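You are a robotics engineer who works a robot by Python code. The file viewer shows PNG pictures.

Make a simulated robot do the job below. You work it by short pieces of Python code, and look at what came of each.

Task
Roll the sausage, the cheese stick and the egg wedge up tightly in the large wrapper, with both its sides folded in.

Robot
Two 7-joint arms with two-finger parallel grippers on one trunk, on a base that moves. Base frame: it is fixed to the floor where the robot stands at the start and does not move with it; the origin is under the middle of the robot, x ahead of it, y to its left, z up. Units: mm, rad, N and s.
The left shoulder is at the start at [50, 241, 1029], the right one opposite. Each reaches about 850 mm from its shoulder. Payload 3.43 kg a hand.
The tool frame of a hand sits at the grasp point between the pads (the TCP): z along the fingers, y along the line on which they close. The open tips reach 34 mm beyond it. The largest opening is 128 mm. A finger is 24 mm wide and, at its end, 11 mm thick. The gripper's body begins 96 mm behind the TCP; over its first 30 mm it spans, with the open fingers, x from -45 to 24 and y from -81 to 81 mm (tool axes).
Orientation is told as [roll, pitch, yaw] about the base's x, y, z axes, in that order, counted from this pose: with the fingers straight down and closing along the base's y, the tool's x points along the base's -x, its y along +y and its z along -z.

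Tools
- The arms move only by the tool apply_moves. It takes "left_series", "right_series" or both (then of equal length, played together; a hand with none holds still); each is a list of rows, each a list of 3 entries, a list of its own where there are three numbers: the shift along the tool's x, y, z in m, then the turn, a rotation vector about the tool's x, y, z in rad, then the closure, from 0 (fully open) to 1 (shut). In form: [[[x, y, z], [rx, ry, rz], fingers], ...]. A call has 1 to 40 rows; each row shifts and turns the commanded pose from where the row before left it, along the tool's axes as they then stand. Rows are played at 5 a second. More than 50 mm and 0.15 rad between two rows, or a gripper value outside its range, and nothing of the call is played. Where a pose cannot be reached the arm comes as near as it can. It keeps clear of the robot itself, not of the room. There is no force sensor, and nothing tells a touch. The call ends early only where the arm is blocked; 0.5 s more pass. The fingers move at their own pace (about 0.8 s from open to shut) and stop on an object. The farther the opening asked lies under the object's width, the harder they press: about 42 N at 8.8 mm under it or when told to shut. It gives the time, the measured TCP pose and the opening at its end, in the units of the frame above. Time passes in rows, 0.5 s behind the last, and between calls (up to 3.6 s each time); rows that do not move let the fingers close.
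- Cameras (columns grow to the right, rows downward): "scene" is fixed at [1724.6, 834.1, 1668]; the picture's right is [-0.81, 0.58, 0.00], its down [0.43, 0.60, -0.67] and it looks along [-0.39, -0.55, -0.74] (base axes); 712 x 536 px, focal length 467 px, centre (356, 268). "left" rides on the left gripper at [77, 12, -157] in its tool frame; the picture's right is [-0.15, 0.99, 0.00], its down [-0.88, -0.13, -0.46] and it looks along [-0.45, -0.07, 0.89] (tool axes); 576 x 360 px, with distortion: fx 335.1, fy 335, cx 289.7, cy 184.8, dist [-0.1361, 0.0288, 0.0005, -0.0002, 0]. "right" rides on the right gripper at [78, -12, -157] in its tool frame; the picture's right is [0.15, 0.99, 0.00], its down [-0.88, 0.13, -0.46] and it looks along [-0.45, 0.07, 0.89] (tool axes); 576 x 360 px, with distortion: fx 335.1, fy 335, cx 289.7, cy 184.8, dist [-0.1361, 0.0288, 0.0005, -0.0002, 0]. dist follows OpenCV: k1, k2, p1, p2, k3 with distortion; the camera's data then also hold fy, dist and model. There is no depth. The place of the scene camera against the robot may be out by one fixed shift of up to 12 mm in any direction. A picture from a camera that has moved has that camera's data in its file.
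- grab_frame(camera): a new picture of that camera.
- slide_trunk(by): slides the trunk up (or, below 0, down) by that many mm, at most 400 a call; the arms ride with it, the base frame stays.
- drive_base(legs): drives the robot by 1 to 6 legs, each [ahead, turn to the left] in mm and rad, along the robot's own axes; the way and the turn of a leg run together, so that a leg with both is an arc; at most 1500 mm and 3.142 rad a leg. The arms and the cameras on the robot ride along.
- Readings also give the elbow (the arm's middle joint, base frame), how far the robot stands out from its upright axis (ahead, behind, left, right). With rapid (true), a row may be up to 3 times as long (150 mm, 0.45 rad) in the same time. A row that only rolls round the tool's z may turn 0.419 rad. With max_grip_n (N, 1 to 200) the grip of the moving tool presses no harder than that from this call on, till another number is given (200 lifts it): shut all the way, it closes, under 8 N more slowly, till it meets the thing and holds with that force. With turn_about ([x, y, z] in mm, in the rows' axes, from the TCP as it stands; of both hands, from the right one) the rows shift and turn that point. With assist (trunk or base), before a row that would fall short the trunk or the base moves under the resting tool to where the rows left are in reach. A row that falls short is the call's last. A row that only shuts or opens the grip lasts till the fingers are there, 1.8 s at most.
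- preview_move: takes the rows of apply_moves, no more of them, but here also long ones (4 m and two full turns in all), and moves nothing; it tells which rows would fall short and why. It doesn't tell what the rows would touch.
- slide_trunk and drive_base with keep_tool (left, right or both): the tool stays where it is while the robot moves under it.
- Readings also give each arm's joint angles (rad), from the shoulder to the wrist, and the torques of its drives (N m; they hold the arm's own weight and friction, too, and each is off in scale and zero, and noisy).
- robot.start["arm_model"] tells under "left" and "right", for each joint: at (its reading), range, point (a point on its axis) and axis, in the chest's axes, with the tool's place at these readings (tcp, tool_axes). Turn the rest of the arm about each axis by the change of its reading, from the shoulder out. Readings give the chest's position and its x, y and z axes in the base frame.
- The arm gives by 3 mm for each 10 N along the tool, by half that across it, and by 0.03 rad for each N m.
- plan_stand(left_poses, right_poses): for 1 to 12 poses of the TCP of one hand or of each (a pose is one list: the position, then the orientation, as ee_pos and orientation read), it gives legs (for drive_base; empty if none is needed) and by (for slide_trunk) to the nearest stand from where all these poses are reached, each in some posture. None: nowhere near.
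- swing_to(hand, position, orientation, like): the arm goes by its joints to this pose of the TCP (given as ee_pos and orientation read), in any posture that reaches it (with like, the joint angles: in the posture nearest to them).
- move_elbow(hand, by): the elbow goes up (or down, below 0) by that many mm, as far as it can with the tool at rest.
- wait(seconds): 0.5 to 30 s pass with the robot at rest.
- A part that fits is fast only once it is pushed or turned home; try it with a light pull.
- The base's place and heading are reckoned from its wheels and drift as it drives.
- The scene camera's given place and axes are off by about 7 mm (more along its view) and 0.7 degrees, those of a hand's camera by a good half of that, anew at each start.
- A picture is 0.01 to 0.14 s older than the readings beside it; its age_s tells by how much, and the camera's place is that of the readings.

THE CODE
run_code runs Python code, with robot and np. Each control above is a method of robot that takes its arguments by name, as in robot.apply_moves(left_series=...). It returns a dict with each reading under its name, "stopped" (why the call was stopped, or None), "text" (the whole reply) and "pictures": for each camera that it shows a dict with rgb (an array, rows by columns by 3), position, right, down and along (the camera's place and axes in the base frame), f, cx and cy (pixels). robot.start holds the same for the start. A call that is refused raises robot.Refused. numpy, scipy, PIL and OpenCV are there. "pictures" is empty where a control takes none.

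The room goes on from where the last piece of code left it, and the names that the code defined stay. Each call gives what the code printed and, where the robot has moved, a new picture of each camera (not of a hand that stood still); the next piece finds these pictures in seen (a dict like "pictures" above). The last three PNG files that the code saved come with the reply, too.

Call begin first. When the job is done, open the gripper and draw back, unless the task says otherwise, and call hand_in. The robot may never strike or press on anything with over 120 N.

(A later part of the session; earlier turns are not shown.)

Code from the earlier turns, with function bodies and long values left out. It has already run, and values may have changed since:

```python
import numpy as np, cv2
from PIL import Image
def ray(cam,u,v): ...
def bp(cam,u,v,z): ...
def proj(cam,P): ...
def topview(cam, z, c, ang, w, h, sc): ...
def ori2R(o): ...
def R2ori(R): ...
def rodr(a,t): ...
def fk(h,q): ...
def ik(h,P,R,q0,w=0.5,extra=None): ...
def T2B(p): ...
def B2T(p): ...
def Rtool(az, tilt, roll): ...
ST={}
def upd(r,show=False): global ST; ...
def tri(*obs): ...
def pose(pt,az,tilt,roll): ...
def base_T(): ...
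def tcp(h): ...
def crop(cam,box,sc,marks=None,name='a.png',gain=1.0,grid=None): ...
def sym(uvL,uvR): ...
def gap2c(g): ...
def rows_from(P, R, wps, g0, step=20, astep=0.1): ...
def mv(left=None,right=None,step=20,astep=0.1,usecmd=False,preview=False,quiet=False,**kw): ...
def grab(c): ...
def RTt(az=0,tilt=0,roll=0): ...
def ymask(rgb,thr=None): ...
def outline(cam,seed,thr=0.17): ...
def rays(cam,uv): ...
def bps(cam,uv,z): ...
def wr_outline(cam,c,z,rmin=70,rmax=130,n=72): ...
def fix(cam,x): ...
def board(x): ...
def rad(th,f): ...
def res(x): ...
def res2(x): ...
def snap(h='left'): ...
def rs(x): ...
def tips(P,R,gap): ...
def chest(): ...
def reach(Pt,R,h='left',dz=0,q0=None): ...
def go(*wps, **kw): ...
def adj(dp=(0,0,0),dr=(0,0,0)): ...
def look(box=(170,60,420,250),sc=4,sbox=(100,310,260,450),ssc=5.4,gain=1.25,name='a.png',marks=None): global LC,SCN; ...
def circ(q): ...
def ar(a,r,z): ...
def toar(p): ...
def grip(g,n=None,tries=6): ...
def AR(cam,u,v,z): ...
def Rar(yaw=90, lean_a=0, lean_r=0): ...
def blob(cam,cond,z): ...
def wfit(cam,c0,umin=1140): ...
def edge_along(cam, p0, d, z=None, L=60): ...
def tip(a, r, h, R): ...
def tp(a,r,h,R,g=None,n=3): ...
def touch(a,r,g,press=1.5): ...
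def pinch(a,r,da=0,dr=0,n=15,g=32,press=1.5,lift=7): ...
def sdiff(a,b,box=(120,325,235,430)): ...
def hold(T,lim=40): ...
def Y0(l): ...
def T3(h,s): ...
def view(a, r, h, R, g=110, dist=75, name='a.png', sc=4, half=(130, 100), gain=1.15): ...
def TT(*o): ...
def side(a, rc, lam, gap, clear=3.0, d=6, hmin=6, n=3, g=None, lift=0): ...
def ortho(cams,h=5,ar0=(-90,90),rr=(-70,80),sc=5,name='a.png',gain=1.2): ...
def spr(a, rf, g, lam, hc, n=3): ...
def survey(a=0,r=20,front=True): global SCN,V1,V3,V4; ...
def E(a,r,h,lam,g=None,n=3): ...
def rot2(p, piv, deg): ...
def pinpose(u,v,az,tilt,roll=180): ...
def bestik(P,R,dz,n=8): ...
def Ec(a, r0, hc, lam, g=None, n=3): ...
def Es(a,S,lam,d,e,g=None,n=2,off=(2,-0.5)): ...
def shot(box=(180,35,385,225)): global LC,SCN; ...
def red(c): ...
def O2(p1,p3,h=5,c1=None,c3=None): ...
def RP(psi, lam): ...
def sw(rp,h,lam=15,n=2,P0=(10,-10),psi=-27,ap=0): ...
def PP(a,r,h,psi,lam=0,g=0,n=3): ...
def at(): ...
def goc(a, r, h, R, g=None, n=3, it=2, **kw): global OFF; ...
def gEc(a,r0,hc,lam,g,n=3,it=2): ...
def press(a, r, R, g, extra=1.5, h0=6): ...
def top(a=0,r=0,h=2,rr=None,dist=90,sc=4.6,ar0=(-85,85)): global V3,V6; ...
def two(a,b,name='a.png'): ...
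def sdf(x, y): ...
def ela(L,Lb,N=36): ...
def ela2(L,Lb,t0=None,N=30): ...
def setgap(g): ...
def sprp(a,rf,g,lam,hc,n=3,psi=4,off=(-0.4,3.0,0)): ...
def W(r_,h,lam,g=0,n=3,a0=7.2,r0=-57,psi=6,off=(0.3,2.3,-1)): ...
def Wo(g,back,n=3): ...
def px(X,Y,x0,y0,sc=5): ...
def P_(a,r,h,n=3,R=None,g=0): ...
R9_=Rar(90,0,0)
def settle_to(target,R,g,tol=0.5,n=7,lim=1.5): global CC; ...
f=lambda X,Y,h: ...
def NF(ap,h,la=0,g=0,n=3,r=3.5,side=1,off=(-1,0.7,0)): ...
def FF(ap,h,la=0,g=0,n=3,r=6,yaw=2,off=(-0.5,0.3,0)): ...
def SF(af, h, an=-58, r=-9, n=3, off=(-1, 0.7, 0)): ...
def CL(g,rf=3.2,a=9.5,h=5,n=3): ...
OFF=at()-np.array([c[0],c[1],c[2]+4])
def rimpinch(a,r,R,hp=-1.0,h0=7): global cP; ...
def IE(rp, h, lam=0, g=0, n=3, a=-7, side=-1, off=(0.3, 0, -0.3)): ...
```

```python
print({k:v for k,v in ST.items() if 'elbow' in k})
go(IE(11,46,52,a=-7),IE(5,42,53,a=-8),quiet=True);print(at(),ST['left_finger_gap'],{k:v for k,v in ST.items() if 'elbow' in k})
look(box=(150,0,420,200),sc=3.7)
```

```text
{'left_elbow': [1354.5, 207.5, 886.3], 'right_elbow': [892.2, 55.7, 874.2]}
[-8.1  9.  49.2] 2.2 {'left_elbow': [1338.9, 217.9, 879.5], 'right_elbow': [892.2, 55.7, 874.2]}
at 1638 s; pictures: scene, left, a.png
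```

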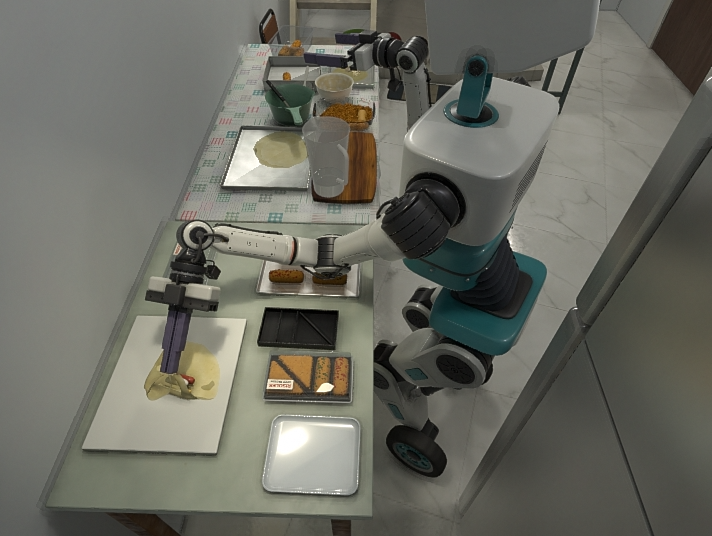

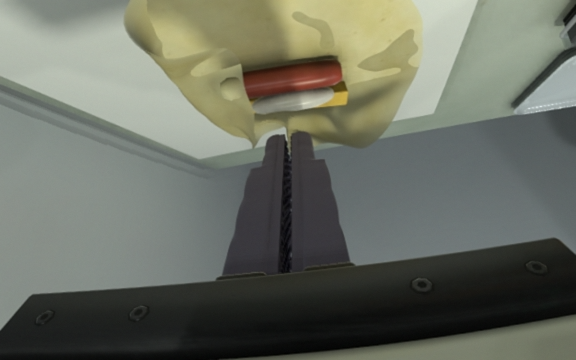

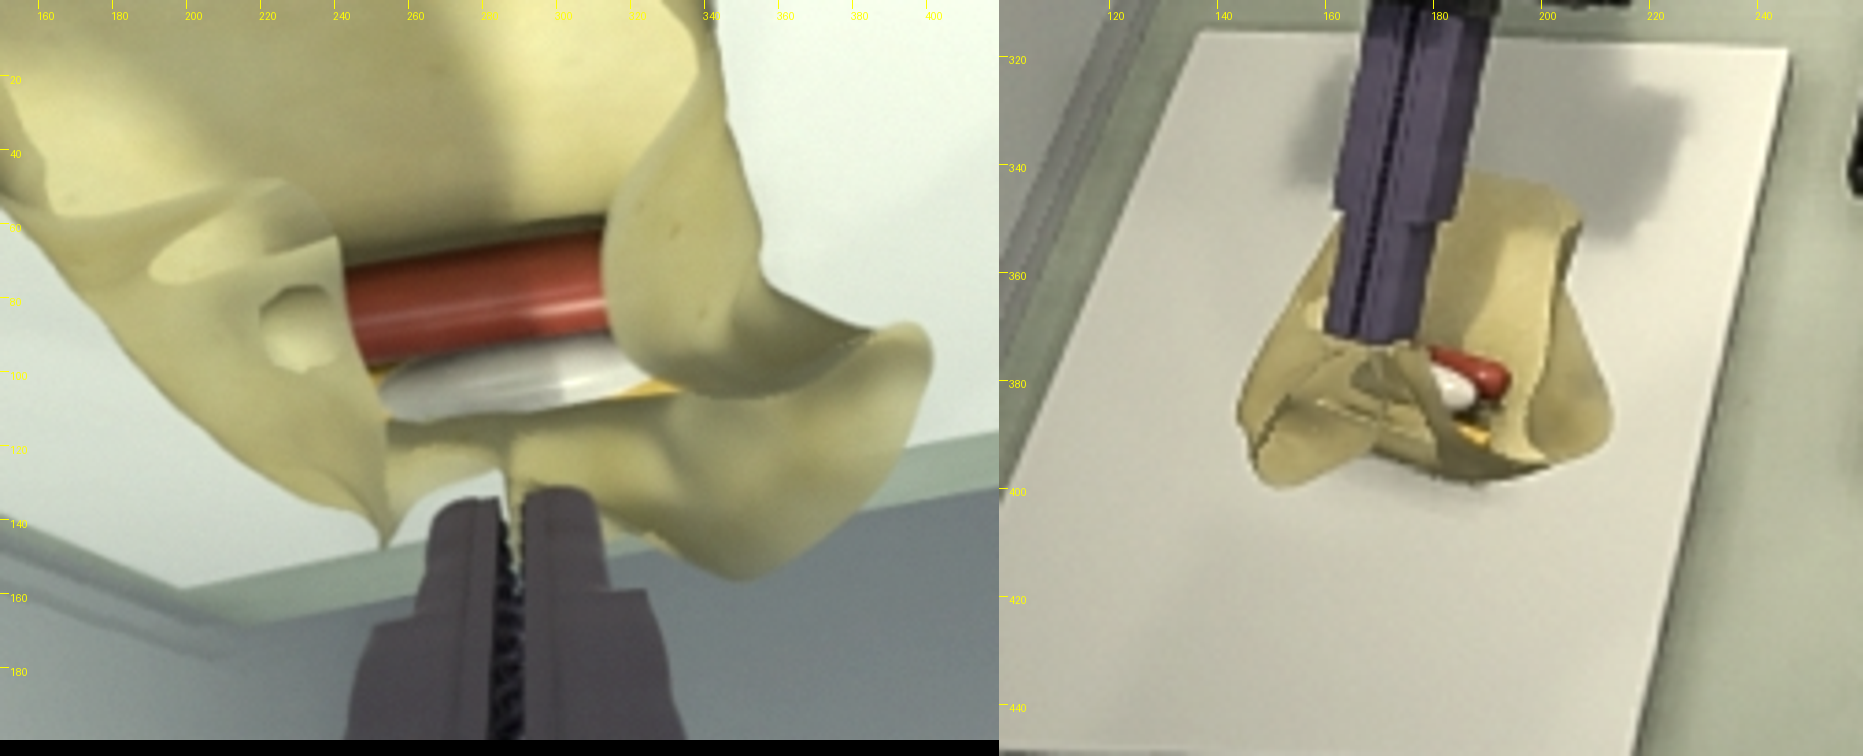

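```python
import linecache
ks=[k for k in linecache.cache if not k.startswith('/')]
print(len(ks),ks[:3],ks[-3:])
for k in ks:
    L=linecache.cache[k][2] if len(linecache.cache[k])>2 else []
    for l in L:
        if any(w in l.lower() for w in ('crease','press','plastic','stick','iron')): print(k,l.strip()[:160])
print({k:v for k,v in ST.items() if k not in('text','pictures')})
print(T2B(ar(0,0,793.2)))
```

```text
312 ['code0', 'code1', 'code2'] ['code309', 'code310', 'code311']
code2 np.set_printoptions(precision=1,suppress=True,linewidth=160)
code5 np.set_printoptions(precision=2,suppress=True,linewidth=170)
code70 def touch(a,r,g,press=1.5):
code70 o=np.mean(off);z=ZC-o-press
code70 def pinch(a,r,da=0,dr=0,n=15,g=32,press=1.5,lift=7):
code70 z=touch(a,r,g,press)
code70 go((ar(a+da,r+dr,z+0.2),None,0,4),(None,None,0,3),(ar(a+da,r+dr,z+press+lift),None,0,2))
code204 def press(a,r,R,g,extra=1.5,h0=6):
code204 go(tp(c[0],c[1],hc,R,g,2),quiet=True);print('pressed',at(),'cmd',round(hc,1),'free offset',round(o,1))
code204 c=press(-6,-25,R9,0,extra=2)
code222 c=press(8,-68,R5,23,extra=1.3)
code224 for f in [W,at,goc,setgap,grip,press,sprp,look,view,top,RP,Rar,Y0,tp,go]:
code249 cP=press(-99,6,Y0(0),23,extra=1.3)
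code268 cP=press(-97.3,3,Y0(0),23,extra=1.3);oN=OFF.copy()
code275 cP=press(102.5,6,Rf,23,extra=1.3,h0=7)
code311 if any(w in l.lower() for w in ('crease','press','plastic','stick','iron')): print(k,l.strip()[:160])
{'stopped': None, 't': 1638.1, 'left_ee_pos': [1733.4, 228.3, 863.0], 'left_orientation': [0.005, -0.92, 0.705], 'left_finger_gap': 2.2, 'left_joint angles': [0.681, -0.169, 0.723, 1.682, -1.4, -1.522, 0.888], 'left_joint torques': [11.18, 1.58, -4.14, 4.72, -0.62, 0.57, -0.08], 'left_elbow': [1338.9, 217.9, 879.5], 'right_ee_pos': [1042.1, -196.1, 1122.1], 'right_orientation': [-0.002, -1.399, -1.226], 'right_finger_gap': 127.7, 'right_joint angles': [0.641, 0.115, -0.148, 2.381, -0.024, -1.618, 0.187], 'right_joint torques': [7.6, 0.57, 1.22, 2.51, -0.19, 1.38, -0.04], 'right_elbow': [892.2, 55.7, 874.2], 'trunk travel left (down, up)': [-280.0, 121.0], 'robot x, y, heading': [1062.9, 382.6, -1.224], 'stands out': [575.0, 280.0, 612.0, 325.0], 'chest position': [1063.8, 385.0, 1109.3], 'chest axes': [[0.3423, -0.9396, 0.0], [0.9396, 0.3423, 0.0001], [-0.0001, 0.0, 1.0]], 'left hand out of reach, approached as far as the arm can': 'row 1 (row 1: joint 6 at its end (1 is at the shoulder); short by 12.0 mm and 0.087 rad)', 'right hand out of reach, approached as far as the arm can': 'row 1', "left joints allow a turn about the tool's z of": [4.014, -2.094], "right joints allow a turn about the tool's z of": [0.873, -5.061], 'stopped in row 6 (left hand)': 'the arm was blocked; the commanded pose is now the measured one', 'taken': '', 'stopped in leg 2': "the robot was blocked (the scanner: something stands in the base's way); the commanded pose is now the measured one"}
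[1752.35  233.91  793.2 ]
at 1638 s; pictures: none, as the robot has not moved
```

```python
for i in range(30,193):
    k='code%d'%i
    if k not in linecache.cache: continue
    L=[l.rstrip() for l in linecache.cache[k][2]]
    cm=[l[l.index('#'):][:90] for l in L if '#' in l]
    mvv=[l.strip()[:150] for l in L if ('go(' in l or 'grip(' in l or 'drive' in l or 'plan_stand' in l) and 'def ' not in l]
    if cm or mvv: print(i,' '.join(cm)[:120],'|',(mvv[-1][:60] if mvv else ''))
look(box=(110,0,450,200),sc=3)
```

```text
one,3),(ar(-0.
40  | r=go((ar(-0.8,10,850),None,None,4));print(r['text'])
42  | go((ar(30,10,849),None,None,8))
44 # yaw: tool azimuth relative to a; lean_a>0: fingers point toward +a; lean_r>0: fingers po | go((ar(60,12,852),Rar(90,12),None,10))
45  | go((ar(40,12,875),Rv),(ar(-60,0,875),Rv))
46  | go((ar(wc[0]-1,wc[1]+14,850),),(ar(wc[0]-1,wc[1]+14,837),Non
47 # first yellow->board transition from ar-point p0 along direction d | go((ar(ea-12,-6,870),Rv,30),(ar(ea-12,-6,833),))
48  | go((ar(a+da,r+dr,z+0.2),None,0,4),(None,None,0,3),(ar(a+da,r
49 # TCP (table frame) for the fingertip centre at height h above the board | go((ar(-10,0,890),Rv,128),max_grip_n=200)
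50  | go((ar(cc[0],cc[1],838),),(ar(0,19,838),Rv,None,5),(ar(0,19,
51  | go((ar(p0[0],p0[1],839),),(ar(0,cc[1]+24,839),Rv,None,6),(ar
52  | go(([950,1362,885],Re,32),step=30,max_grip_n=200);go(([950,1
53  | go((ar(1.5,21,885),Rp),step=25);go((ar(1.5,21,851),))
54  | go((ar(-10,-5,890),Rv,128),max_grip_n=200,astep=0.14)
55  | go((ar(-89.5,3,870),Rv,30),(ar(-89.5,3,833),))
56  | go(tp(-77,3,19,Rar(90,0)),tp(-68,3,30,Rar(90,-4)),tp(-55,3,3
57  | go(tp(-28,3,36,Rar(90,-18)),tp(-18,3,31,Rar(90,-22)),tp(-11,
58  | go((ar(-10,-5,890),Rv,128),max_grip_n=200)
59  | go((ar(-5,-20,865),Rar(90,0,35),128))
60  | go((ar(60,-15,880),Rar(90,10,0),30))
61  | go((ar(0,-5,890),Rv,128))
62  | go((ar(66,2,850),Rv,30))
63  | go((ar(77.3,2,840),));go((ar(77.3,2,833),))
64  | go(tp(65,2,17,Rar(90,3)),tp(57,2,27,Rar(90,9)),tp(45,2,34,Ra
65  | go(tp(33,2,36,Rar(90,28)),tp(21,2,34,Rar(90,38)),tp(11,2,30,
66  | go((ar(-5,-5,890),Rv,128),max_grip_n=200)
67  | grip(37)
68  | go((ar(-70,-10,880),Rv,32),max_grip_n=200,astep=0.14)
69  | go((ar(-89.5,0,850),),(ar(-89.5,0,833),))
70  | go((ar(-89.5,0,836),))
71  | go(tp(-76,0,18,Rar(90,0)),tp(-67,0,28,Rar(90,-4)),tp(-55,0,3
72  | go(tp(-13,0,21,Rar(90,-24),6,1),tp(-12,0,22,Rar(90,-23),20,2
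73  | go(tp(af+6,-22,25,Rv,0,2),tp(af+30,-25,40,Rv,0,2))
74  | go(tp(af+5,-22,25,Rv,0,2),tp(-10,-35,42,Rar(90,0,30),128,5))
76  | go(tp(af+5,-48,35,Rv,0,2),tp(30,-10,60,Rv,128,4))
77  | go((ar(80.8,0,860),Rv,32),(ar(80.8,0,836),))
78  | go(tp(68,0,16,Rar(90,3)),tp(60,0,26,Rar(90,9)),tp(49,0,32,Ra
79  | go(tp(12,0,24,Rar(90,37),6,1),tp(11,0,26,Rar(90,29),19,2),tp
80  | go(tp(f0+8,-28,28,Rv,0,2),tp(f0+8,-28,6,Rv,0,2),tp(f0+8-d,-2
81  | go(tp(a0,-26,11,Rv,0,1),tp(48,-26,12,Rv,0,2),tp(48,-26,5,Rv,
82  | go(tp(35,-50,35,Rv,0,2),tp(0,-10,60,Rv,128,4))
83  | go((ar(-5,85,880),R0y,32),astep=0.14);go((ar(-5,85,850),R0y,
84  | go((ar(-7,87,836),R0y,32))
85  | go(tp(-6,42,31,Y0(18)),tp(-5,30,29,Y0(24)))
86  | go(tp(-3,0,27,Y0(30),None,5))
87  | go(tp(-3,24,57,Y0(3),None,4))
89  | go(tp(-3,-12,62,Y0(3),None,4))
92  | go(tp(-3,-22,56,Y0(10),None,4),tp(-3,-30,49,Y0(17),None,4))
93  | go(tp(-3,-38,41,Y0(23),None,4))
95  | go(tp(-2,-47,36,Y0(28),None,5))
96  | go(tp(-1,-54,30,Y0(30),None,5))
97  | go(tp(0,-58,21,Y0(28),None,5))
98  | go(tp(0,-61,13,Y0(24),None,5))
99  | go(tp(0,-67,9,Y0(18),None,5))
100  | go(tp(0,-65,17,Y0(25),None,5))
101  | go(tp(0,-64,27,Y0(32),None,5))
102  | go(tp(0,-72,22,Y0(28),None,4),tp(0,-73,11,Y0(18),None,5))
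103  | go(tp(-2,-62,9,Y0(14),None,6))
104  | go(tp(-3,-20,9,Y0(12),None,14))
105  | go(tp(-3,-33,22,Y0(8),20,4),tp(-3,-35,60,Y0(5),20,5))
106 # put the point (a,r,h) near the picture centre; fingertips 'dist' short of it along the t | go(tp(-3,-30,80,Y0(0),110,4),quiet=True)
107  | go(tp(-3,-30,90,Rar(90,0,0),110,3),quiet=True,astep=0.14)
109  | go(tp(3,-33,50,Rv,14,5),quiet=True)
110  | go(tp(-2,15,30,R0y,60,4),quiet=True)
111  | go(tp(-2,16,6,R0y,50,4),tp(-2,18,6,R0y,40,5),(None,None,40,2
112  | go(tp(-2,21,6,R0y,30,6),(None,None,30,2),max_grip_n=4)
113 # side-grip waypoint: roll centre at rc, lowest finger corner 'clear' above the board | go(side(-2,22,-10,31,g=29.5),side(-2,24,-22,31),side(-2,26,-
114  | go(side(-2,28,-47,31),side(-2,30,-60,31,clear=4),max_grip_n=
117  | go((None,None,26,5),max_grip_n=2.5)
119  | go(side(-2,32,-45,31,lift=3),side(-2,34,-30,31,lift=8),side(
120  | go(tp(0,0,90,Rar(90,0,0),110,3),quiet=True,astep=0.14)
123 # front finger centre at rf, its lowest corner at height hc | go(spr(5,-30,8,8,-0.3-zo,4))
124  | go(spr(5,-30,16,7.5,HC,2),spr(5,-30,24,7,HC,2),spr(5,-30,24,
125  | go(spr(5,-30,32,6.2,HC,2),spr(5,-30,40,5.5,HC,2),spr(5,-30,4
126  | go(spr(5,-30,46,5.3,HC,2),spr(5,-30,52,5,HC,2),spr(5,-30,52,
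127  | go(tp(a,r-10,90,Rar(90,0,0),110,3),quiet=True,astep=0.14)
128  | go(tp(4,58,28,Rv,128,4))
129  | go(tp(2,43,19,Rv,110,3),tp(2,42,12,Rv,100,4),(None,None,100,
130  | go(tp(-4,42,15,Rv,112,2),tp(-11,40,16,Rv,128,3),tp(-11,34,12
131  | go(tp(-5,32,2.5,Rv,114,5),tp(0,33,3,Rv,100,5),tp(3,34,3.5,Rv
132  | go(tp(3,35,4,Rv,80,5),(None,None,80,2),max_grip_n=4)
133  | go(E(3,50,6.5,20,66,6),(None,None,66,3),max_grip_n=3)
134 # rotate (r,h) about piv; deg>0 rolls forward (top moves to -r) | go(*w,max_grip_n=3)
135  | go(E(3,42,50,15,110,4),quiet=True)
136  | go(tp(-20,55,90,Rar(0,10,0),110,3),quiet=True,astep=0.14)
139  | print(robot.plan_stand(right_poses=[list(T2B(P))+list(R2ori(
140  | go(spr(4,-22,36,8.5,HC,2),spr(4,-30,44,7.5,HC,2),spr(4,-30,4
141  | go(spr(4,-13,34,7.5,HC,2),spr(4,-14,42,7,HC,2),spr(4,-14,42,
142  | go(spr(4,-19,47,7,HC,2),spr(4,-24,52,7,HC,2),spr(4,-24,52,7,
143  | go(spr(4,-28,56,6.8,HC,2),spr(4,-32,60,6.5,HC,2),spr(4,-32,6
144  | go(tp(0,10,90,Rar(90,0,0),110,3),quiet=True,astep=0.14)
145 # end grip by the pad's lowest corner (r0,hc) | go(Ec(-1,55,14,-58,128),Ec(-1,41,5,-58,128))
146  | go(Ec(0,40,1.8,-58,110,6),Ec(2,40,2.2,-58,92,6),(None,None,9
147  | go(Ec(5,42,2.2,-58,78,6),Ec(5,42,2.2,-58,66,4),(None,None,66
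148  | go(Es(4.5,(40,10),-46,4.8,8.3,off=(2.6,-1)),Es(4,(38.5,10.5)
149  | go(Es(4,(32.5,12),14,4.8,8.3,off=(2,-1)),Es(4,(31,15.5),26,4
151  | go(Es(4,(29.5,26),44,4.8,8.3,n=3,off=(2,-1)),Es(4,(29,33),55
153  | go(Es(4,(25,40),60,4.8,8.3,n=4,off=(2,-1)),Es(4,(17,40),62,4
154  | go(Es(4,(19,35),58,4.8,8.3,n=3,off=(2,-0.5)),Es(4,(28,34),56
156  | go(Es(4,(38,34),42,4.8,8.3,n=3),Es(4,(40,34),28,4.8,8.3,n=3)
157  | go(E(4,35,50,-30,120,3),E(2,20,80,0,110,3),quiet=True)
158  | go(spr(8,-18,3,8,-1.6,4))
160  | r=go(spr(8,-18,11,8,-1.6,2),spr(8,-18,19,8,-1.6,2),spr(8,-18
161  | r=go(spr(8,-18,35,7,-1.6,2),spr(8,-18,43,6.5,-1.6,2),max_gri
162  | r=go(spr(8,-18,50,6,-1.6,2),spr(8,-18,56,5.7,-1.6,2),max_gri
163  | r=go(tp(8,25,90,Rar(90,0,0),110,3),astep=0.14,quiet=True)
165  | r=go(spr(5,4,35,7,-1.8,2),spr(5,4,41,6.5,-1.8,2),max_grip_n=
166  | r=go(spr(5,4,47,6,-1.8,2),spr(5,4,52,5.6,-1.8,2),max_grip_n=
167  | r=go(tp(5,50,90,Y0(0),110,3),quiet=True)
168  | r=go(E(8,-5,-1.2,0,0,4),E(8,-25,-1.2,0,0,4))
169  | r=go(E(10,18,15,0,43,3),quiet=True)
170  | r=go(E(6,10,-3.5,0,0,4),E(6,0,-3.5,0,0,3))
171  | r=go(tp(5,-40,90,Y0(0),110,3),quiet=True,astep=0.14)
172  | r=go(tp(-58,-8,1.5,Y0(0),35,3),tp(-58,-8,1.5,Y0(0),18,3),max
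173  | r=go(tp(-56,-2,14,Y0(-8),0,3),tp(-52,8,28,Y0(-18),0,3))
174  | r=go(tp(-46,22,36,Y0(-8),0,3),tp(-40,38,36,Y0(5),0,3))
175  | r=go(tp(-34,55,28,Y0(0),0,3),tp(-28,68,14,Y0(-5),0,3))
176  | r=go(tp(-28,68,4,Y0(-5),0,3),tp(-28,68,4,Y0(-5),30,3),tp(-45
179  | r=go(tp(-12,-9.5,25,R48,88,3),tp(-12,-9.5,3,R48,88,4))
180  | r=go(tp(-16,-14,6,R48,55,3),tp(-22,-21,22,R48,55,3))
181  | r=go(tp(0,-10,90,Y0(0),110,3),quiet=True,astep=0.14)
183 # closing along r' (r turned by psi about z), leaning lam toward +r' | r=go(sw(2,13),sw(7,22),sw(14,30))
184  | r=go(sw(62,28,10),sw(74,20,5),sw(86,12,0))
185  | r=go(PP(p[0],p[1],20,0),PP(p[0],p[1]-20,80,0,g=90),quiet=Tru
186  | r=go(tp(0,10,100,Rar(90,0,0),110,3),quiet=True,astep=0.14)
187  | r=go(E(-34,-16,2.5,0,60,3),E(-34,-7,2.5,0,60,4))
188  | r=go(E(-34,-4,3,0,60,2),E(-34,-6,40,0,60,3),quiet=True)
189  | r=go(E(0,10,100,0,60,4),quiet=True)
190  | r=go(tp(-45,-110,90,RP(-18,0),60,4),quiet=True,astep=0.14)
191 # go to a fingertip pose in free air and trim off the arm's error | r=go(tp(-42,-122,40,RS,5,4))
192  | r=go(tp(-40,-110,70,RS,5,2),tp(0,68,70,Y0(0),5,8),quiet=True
at 1639 s; pictures: a.png
```

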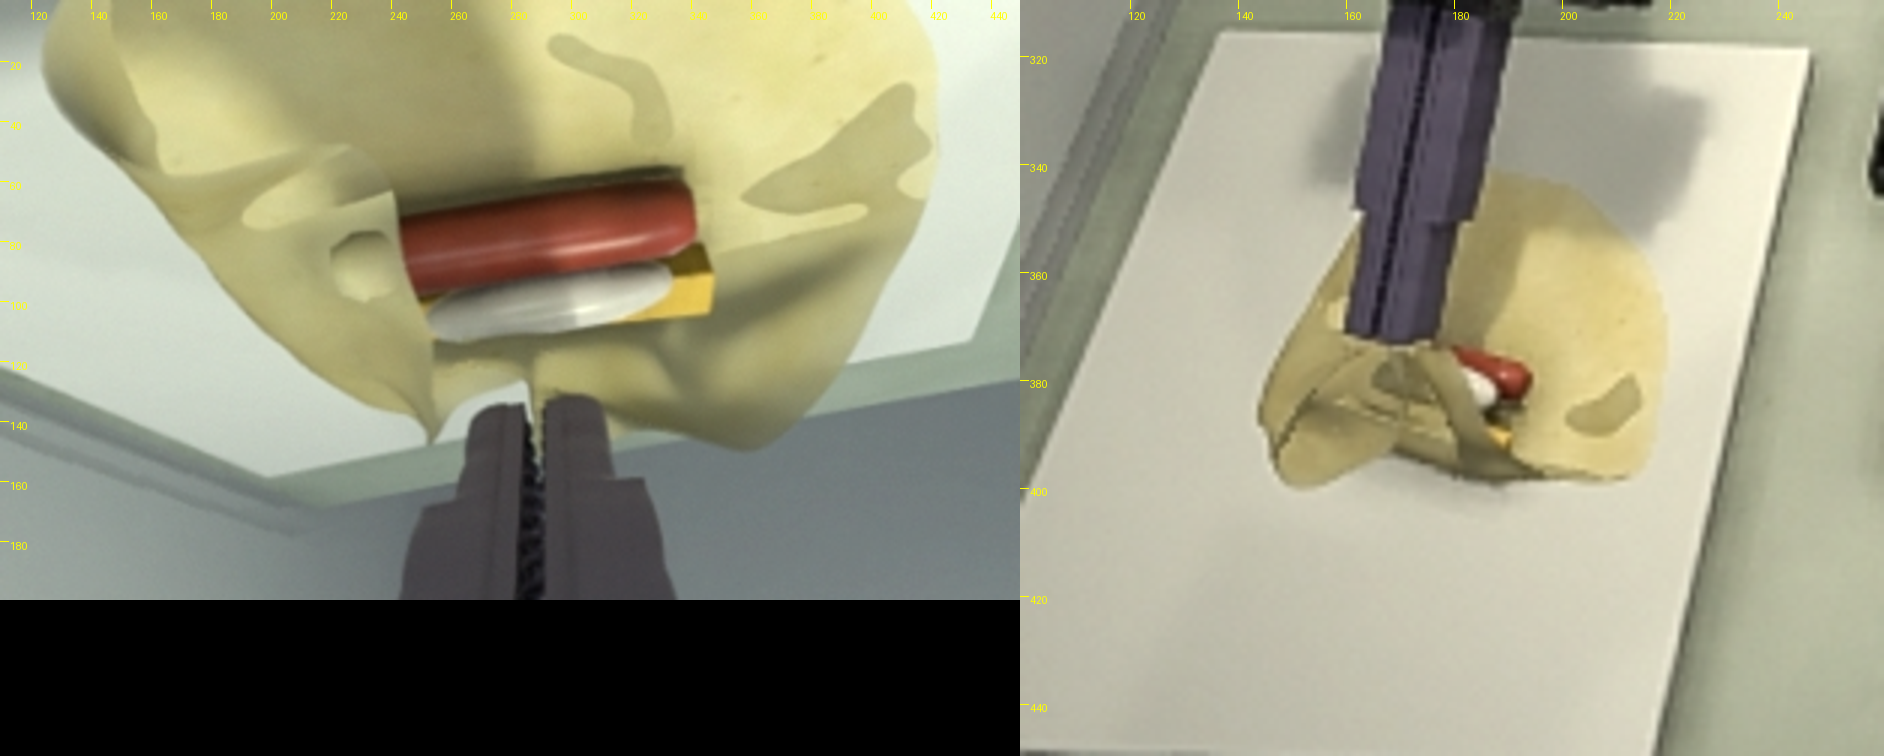

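```python
go(IE(11,46,50,a=-7),IE(19,49,45,a=-6),quiet=True);print(at(),ST['left_elbow'])
r=upd(robot.move_elbow(hand='left',by=120));print(ST['left_elbow'],at(),ST['left_finger_gap'])
go(IE(33,49,38,a=-6),IE(48,45,30,a=-6),IE(62,38,22,a=-6),quiet=True);print(at(),ST['left_elbow'])
look(box=(110,0,450,200),sc=3)
```

```text
[-8.  25.3 53.8] [1366.4, 201.6, 896.4]
[1325.2, 138.4, 982.6] [-8.1 25.4 54. ] 2.2
[-6.3 68.9 41.3] [1437.0, 144.6, 1046.2]
at 1644 s; pictures: scene, left, a.png
```

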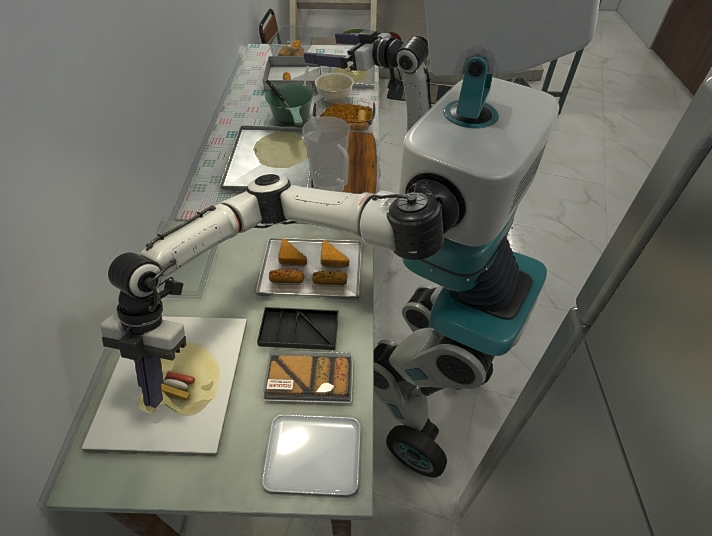

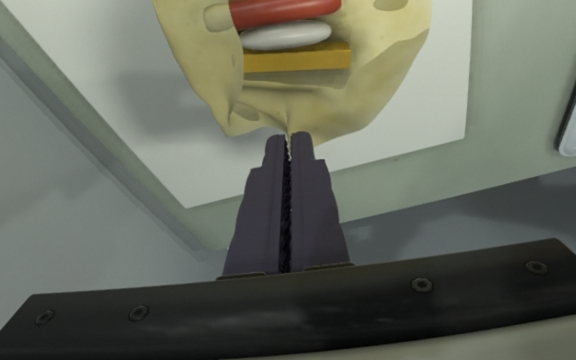

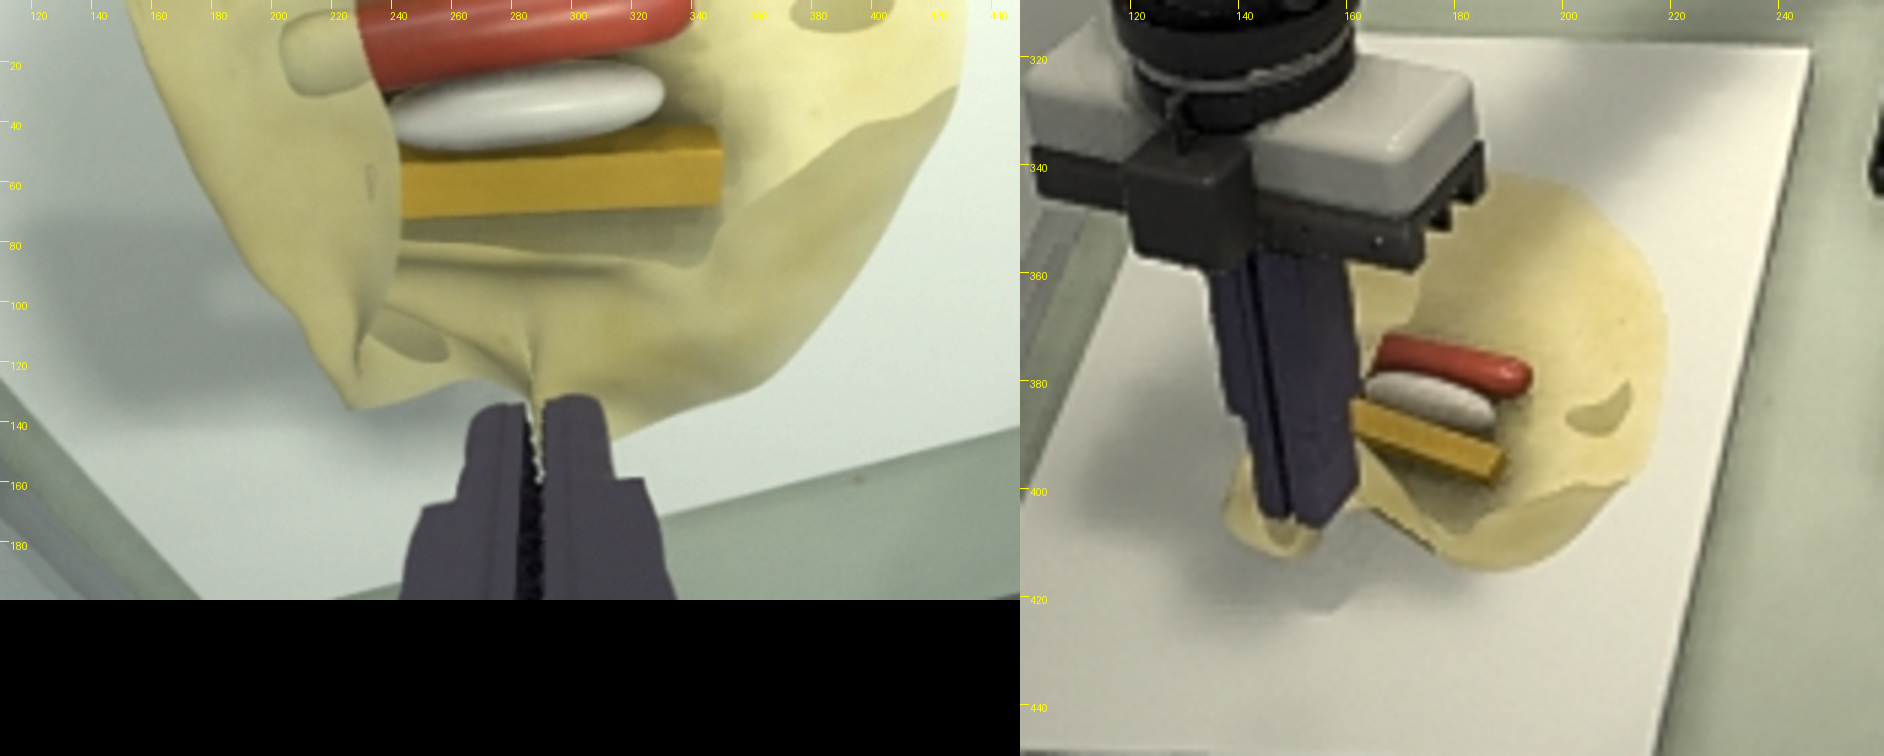

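```python
go(IE(76,28,14,a=-6),IE(86,17,8,a=-6),IE(91,8,3,a=-6),quiet=True);print(at())
go(IE(91,8,3,g=10,a=-6),IE(91,8,3,g=24,a=-6),IE(95,14,3,g=24,a=-6),IE(100,45,3,g=24,a=-6),quiet=True,max_grip_n=200)
go(tp(-5,40,90,Rar(90,0,0),110,3),quiet=True)
top(0,8,h=2,ar0=(-115,100),sc=4.2)
```

```text
[-6.1 99.   8.1]
at 1653 s; pictures: scene, left, a.png
```

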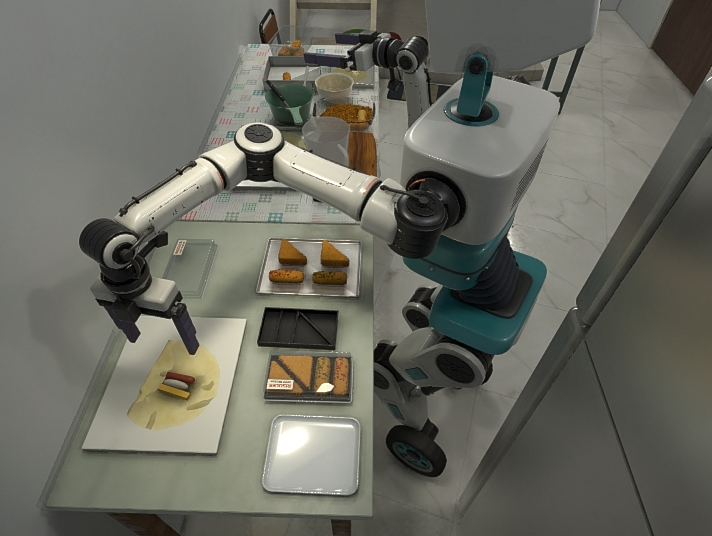

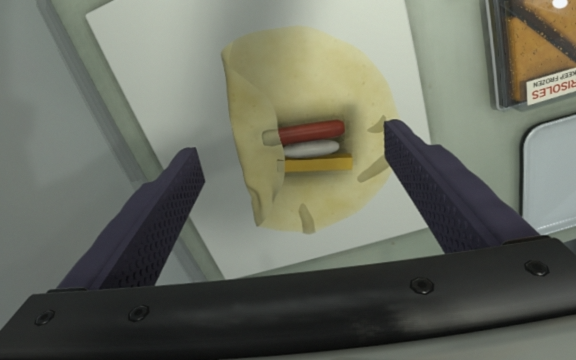

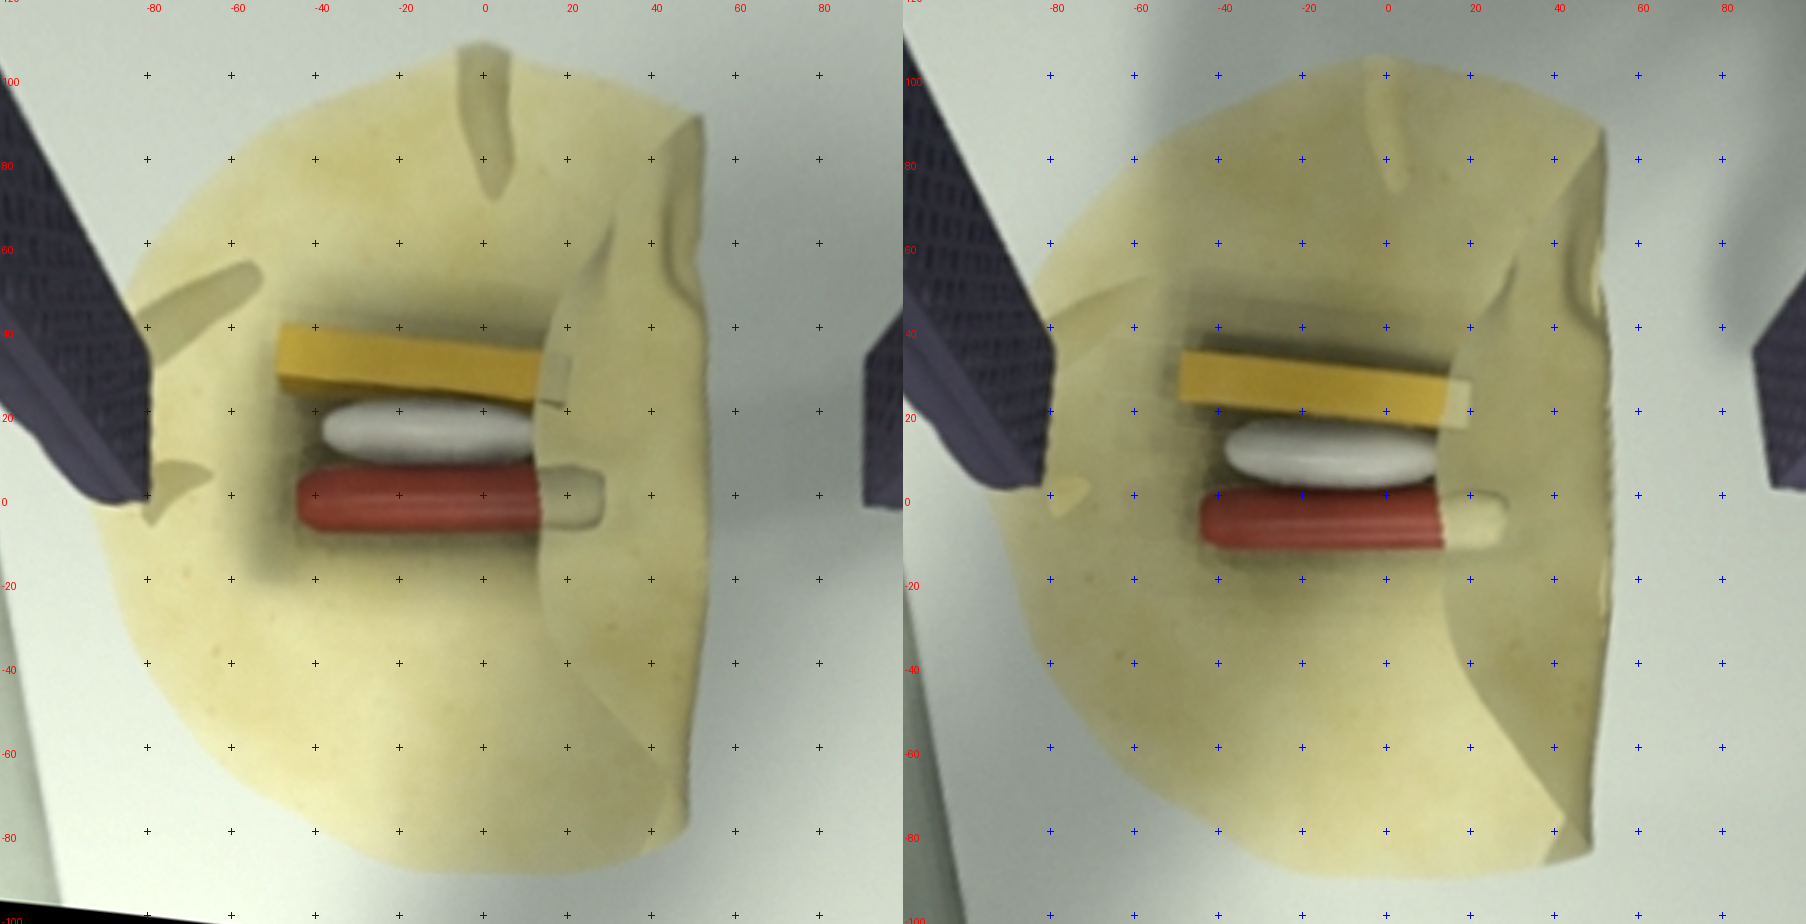

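```python
Rv_=Rar(90,0,32)
A0=view(35,-35,6,Rv_,g=110,dist=60,name=None)
go(tp(50,-45,50,R9_,0,4),quiet=True);setgap(0)
goc(50,-45,24,R9_,0)
c=np.array([50,-45,0])-OFF
for hh in (12,6,3,1.5,0,-1):
    go(tp(c[0],c[1],hh-OFF[2],R9_,0,2),quiet=True);print(hh,at())
look(box=(150,20,420,220),sc=3.7)
```

```text
gap set 0.0
at [ 50.  -46.1  23.1] off [-1.  -0.8 -1.2] gap 0.0
12 [ 49.4 -46.2  13.1]
6 [ 49.9 -45.1   7.2]
3 [ 51.4 -43.8   3.7]
1.5 [ 49.6 -44.9   3.1]
0 [ 49.4 -44.8   2.2]
-1 [ 49.5 -44.8   2.1]
at 1663 s; pictures: scene, left, a.png
```

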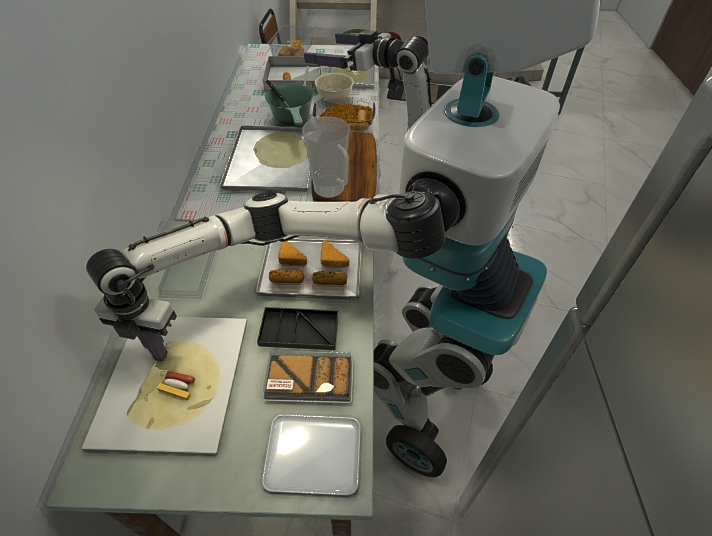

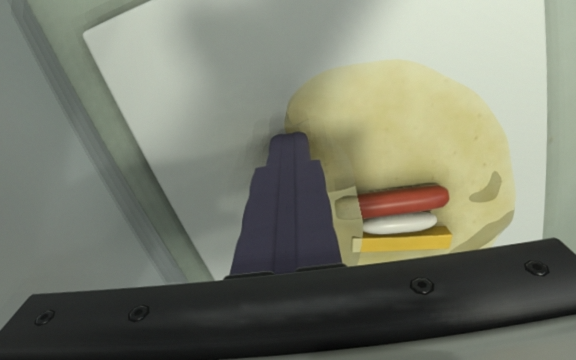

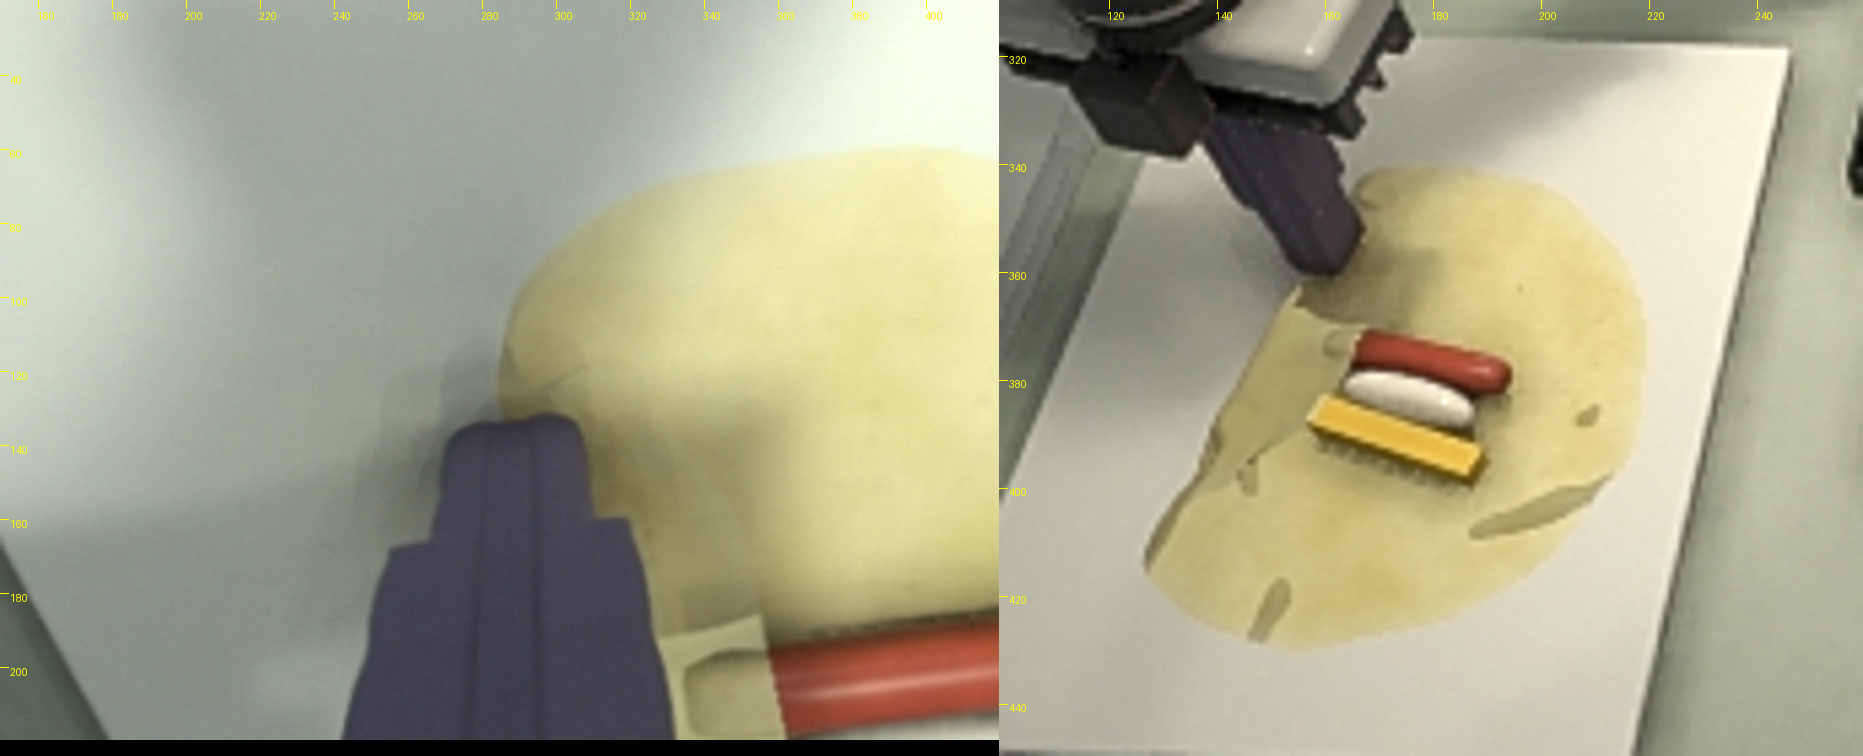

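```python
upd(robot.wait(seconds=5))
go(tp(c[0],c[1],10,R9_,0,3),tp(c[0],c[1],50,R9_,0,3),quiet=True)
A1=view(35,-35,6,Rv_,g=110,dist=60,name=None)
print(ST['left_elbow'])
a_=crop(A0,(170,50,400,240),4,name=None,gain=1.15,grid=20);b_=crop(A1,(170,50,400,240),4,name=None,gain=1.15,grid=20)
I=Image.new('RGB',(a_.width*2,a_.height));I.paste(a_,(0,0));I.paste(b_,(a_.width,0));I.save('a.png')
```

```text
[1326.1, 142.2, 975.8]
at 1671 s; pictures: scene, left, a.png
```

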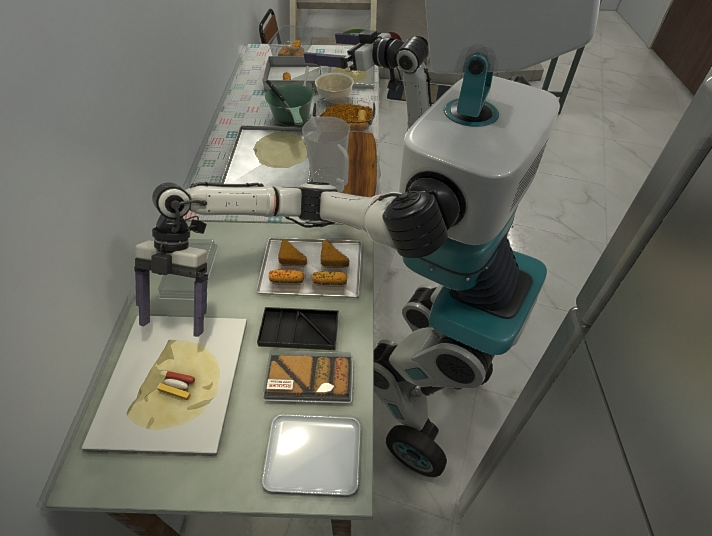

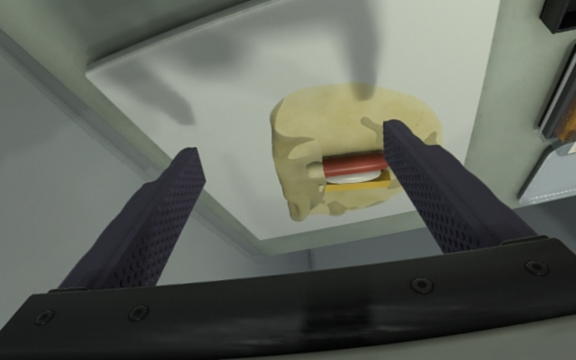

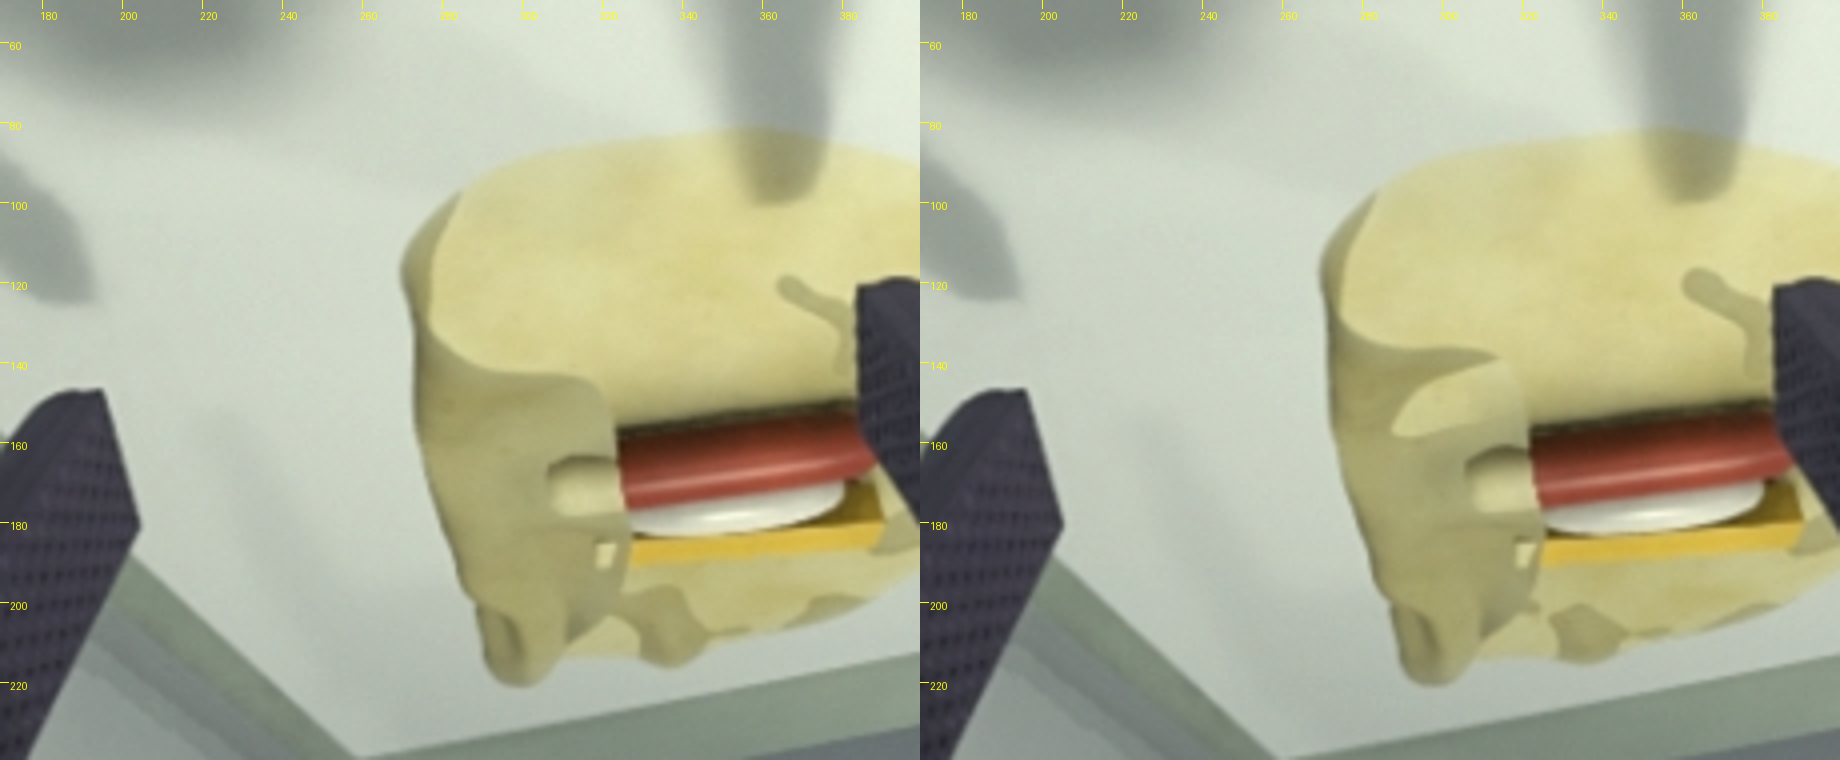

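```python
go(tp(-6,-28,60,R9_,0,4),quiet=True);setgap(0)
goc(-6,-28,12,R9_,0,n=4,it=1)
o=OFF.copy()
P9=lambda a,r,h,g=0,n=3: tp(a-o[0],r-o[1],h-o[2],R9_,g,n)
go(P9(-4,-28,4.5),P9(14,-28,5),P9(30,-28,8),P9(48,-28,12),quiet=True);print(at())
look(box=(150,60,450,280),sc=3.3,name='b.png')
go(P9(62,-28,14),P9(76,-28,14),P9(80,-28,50),quiet=True)
go(tp(0,0,90,R9_,110,4),quiet=True)
top(3,8,h=7,rr=(-105,115),sc=4.0,ar0=(-112,115),dist=110)
```

```text
gap set 0.0
at [ -7.6 -27.1  12. ] off [-2.6  0.1 -1.2] gap 0.0
[ 50.1 -28.8  12.1]
at 1682 s; pictures: scene, left, b.png, a.png
```

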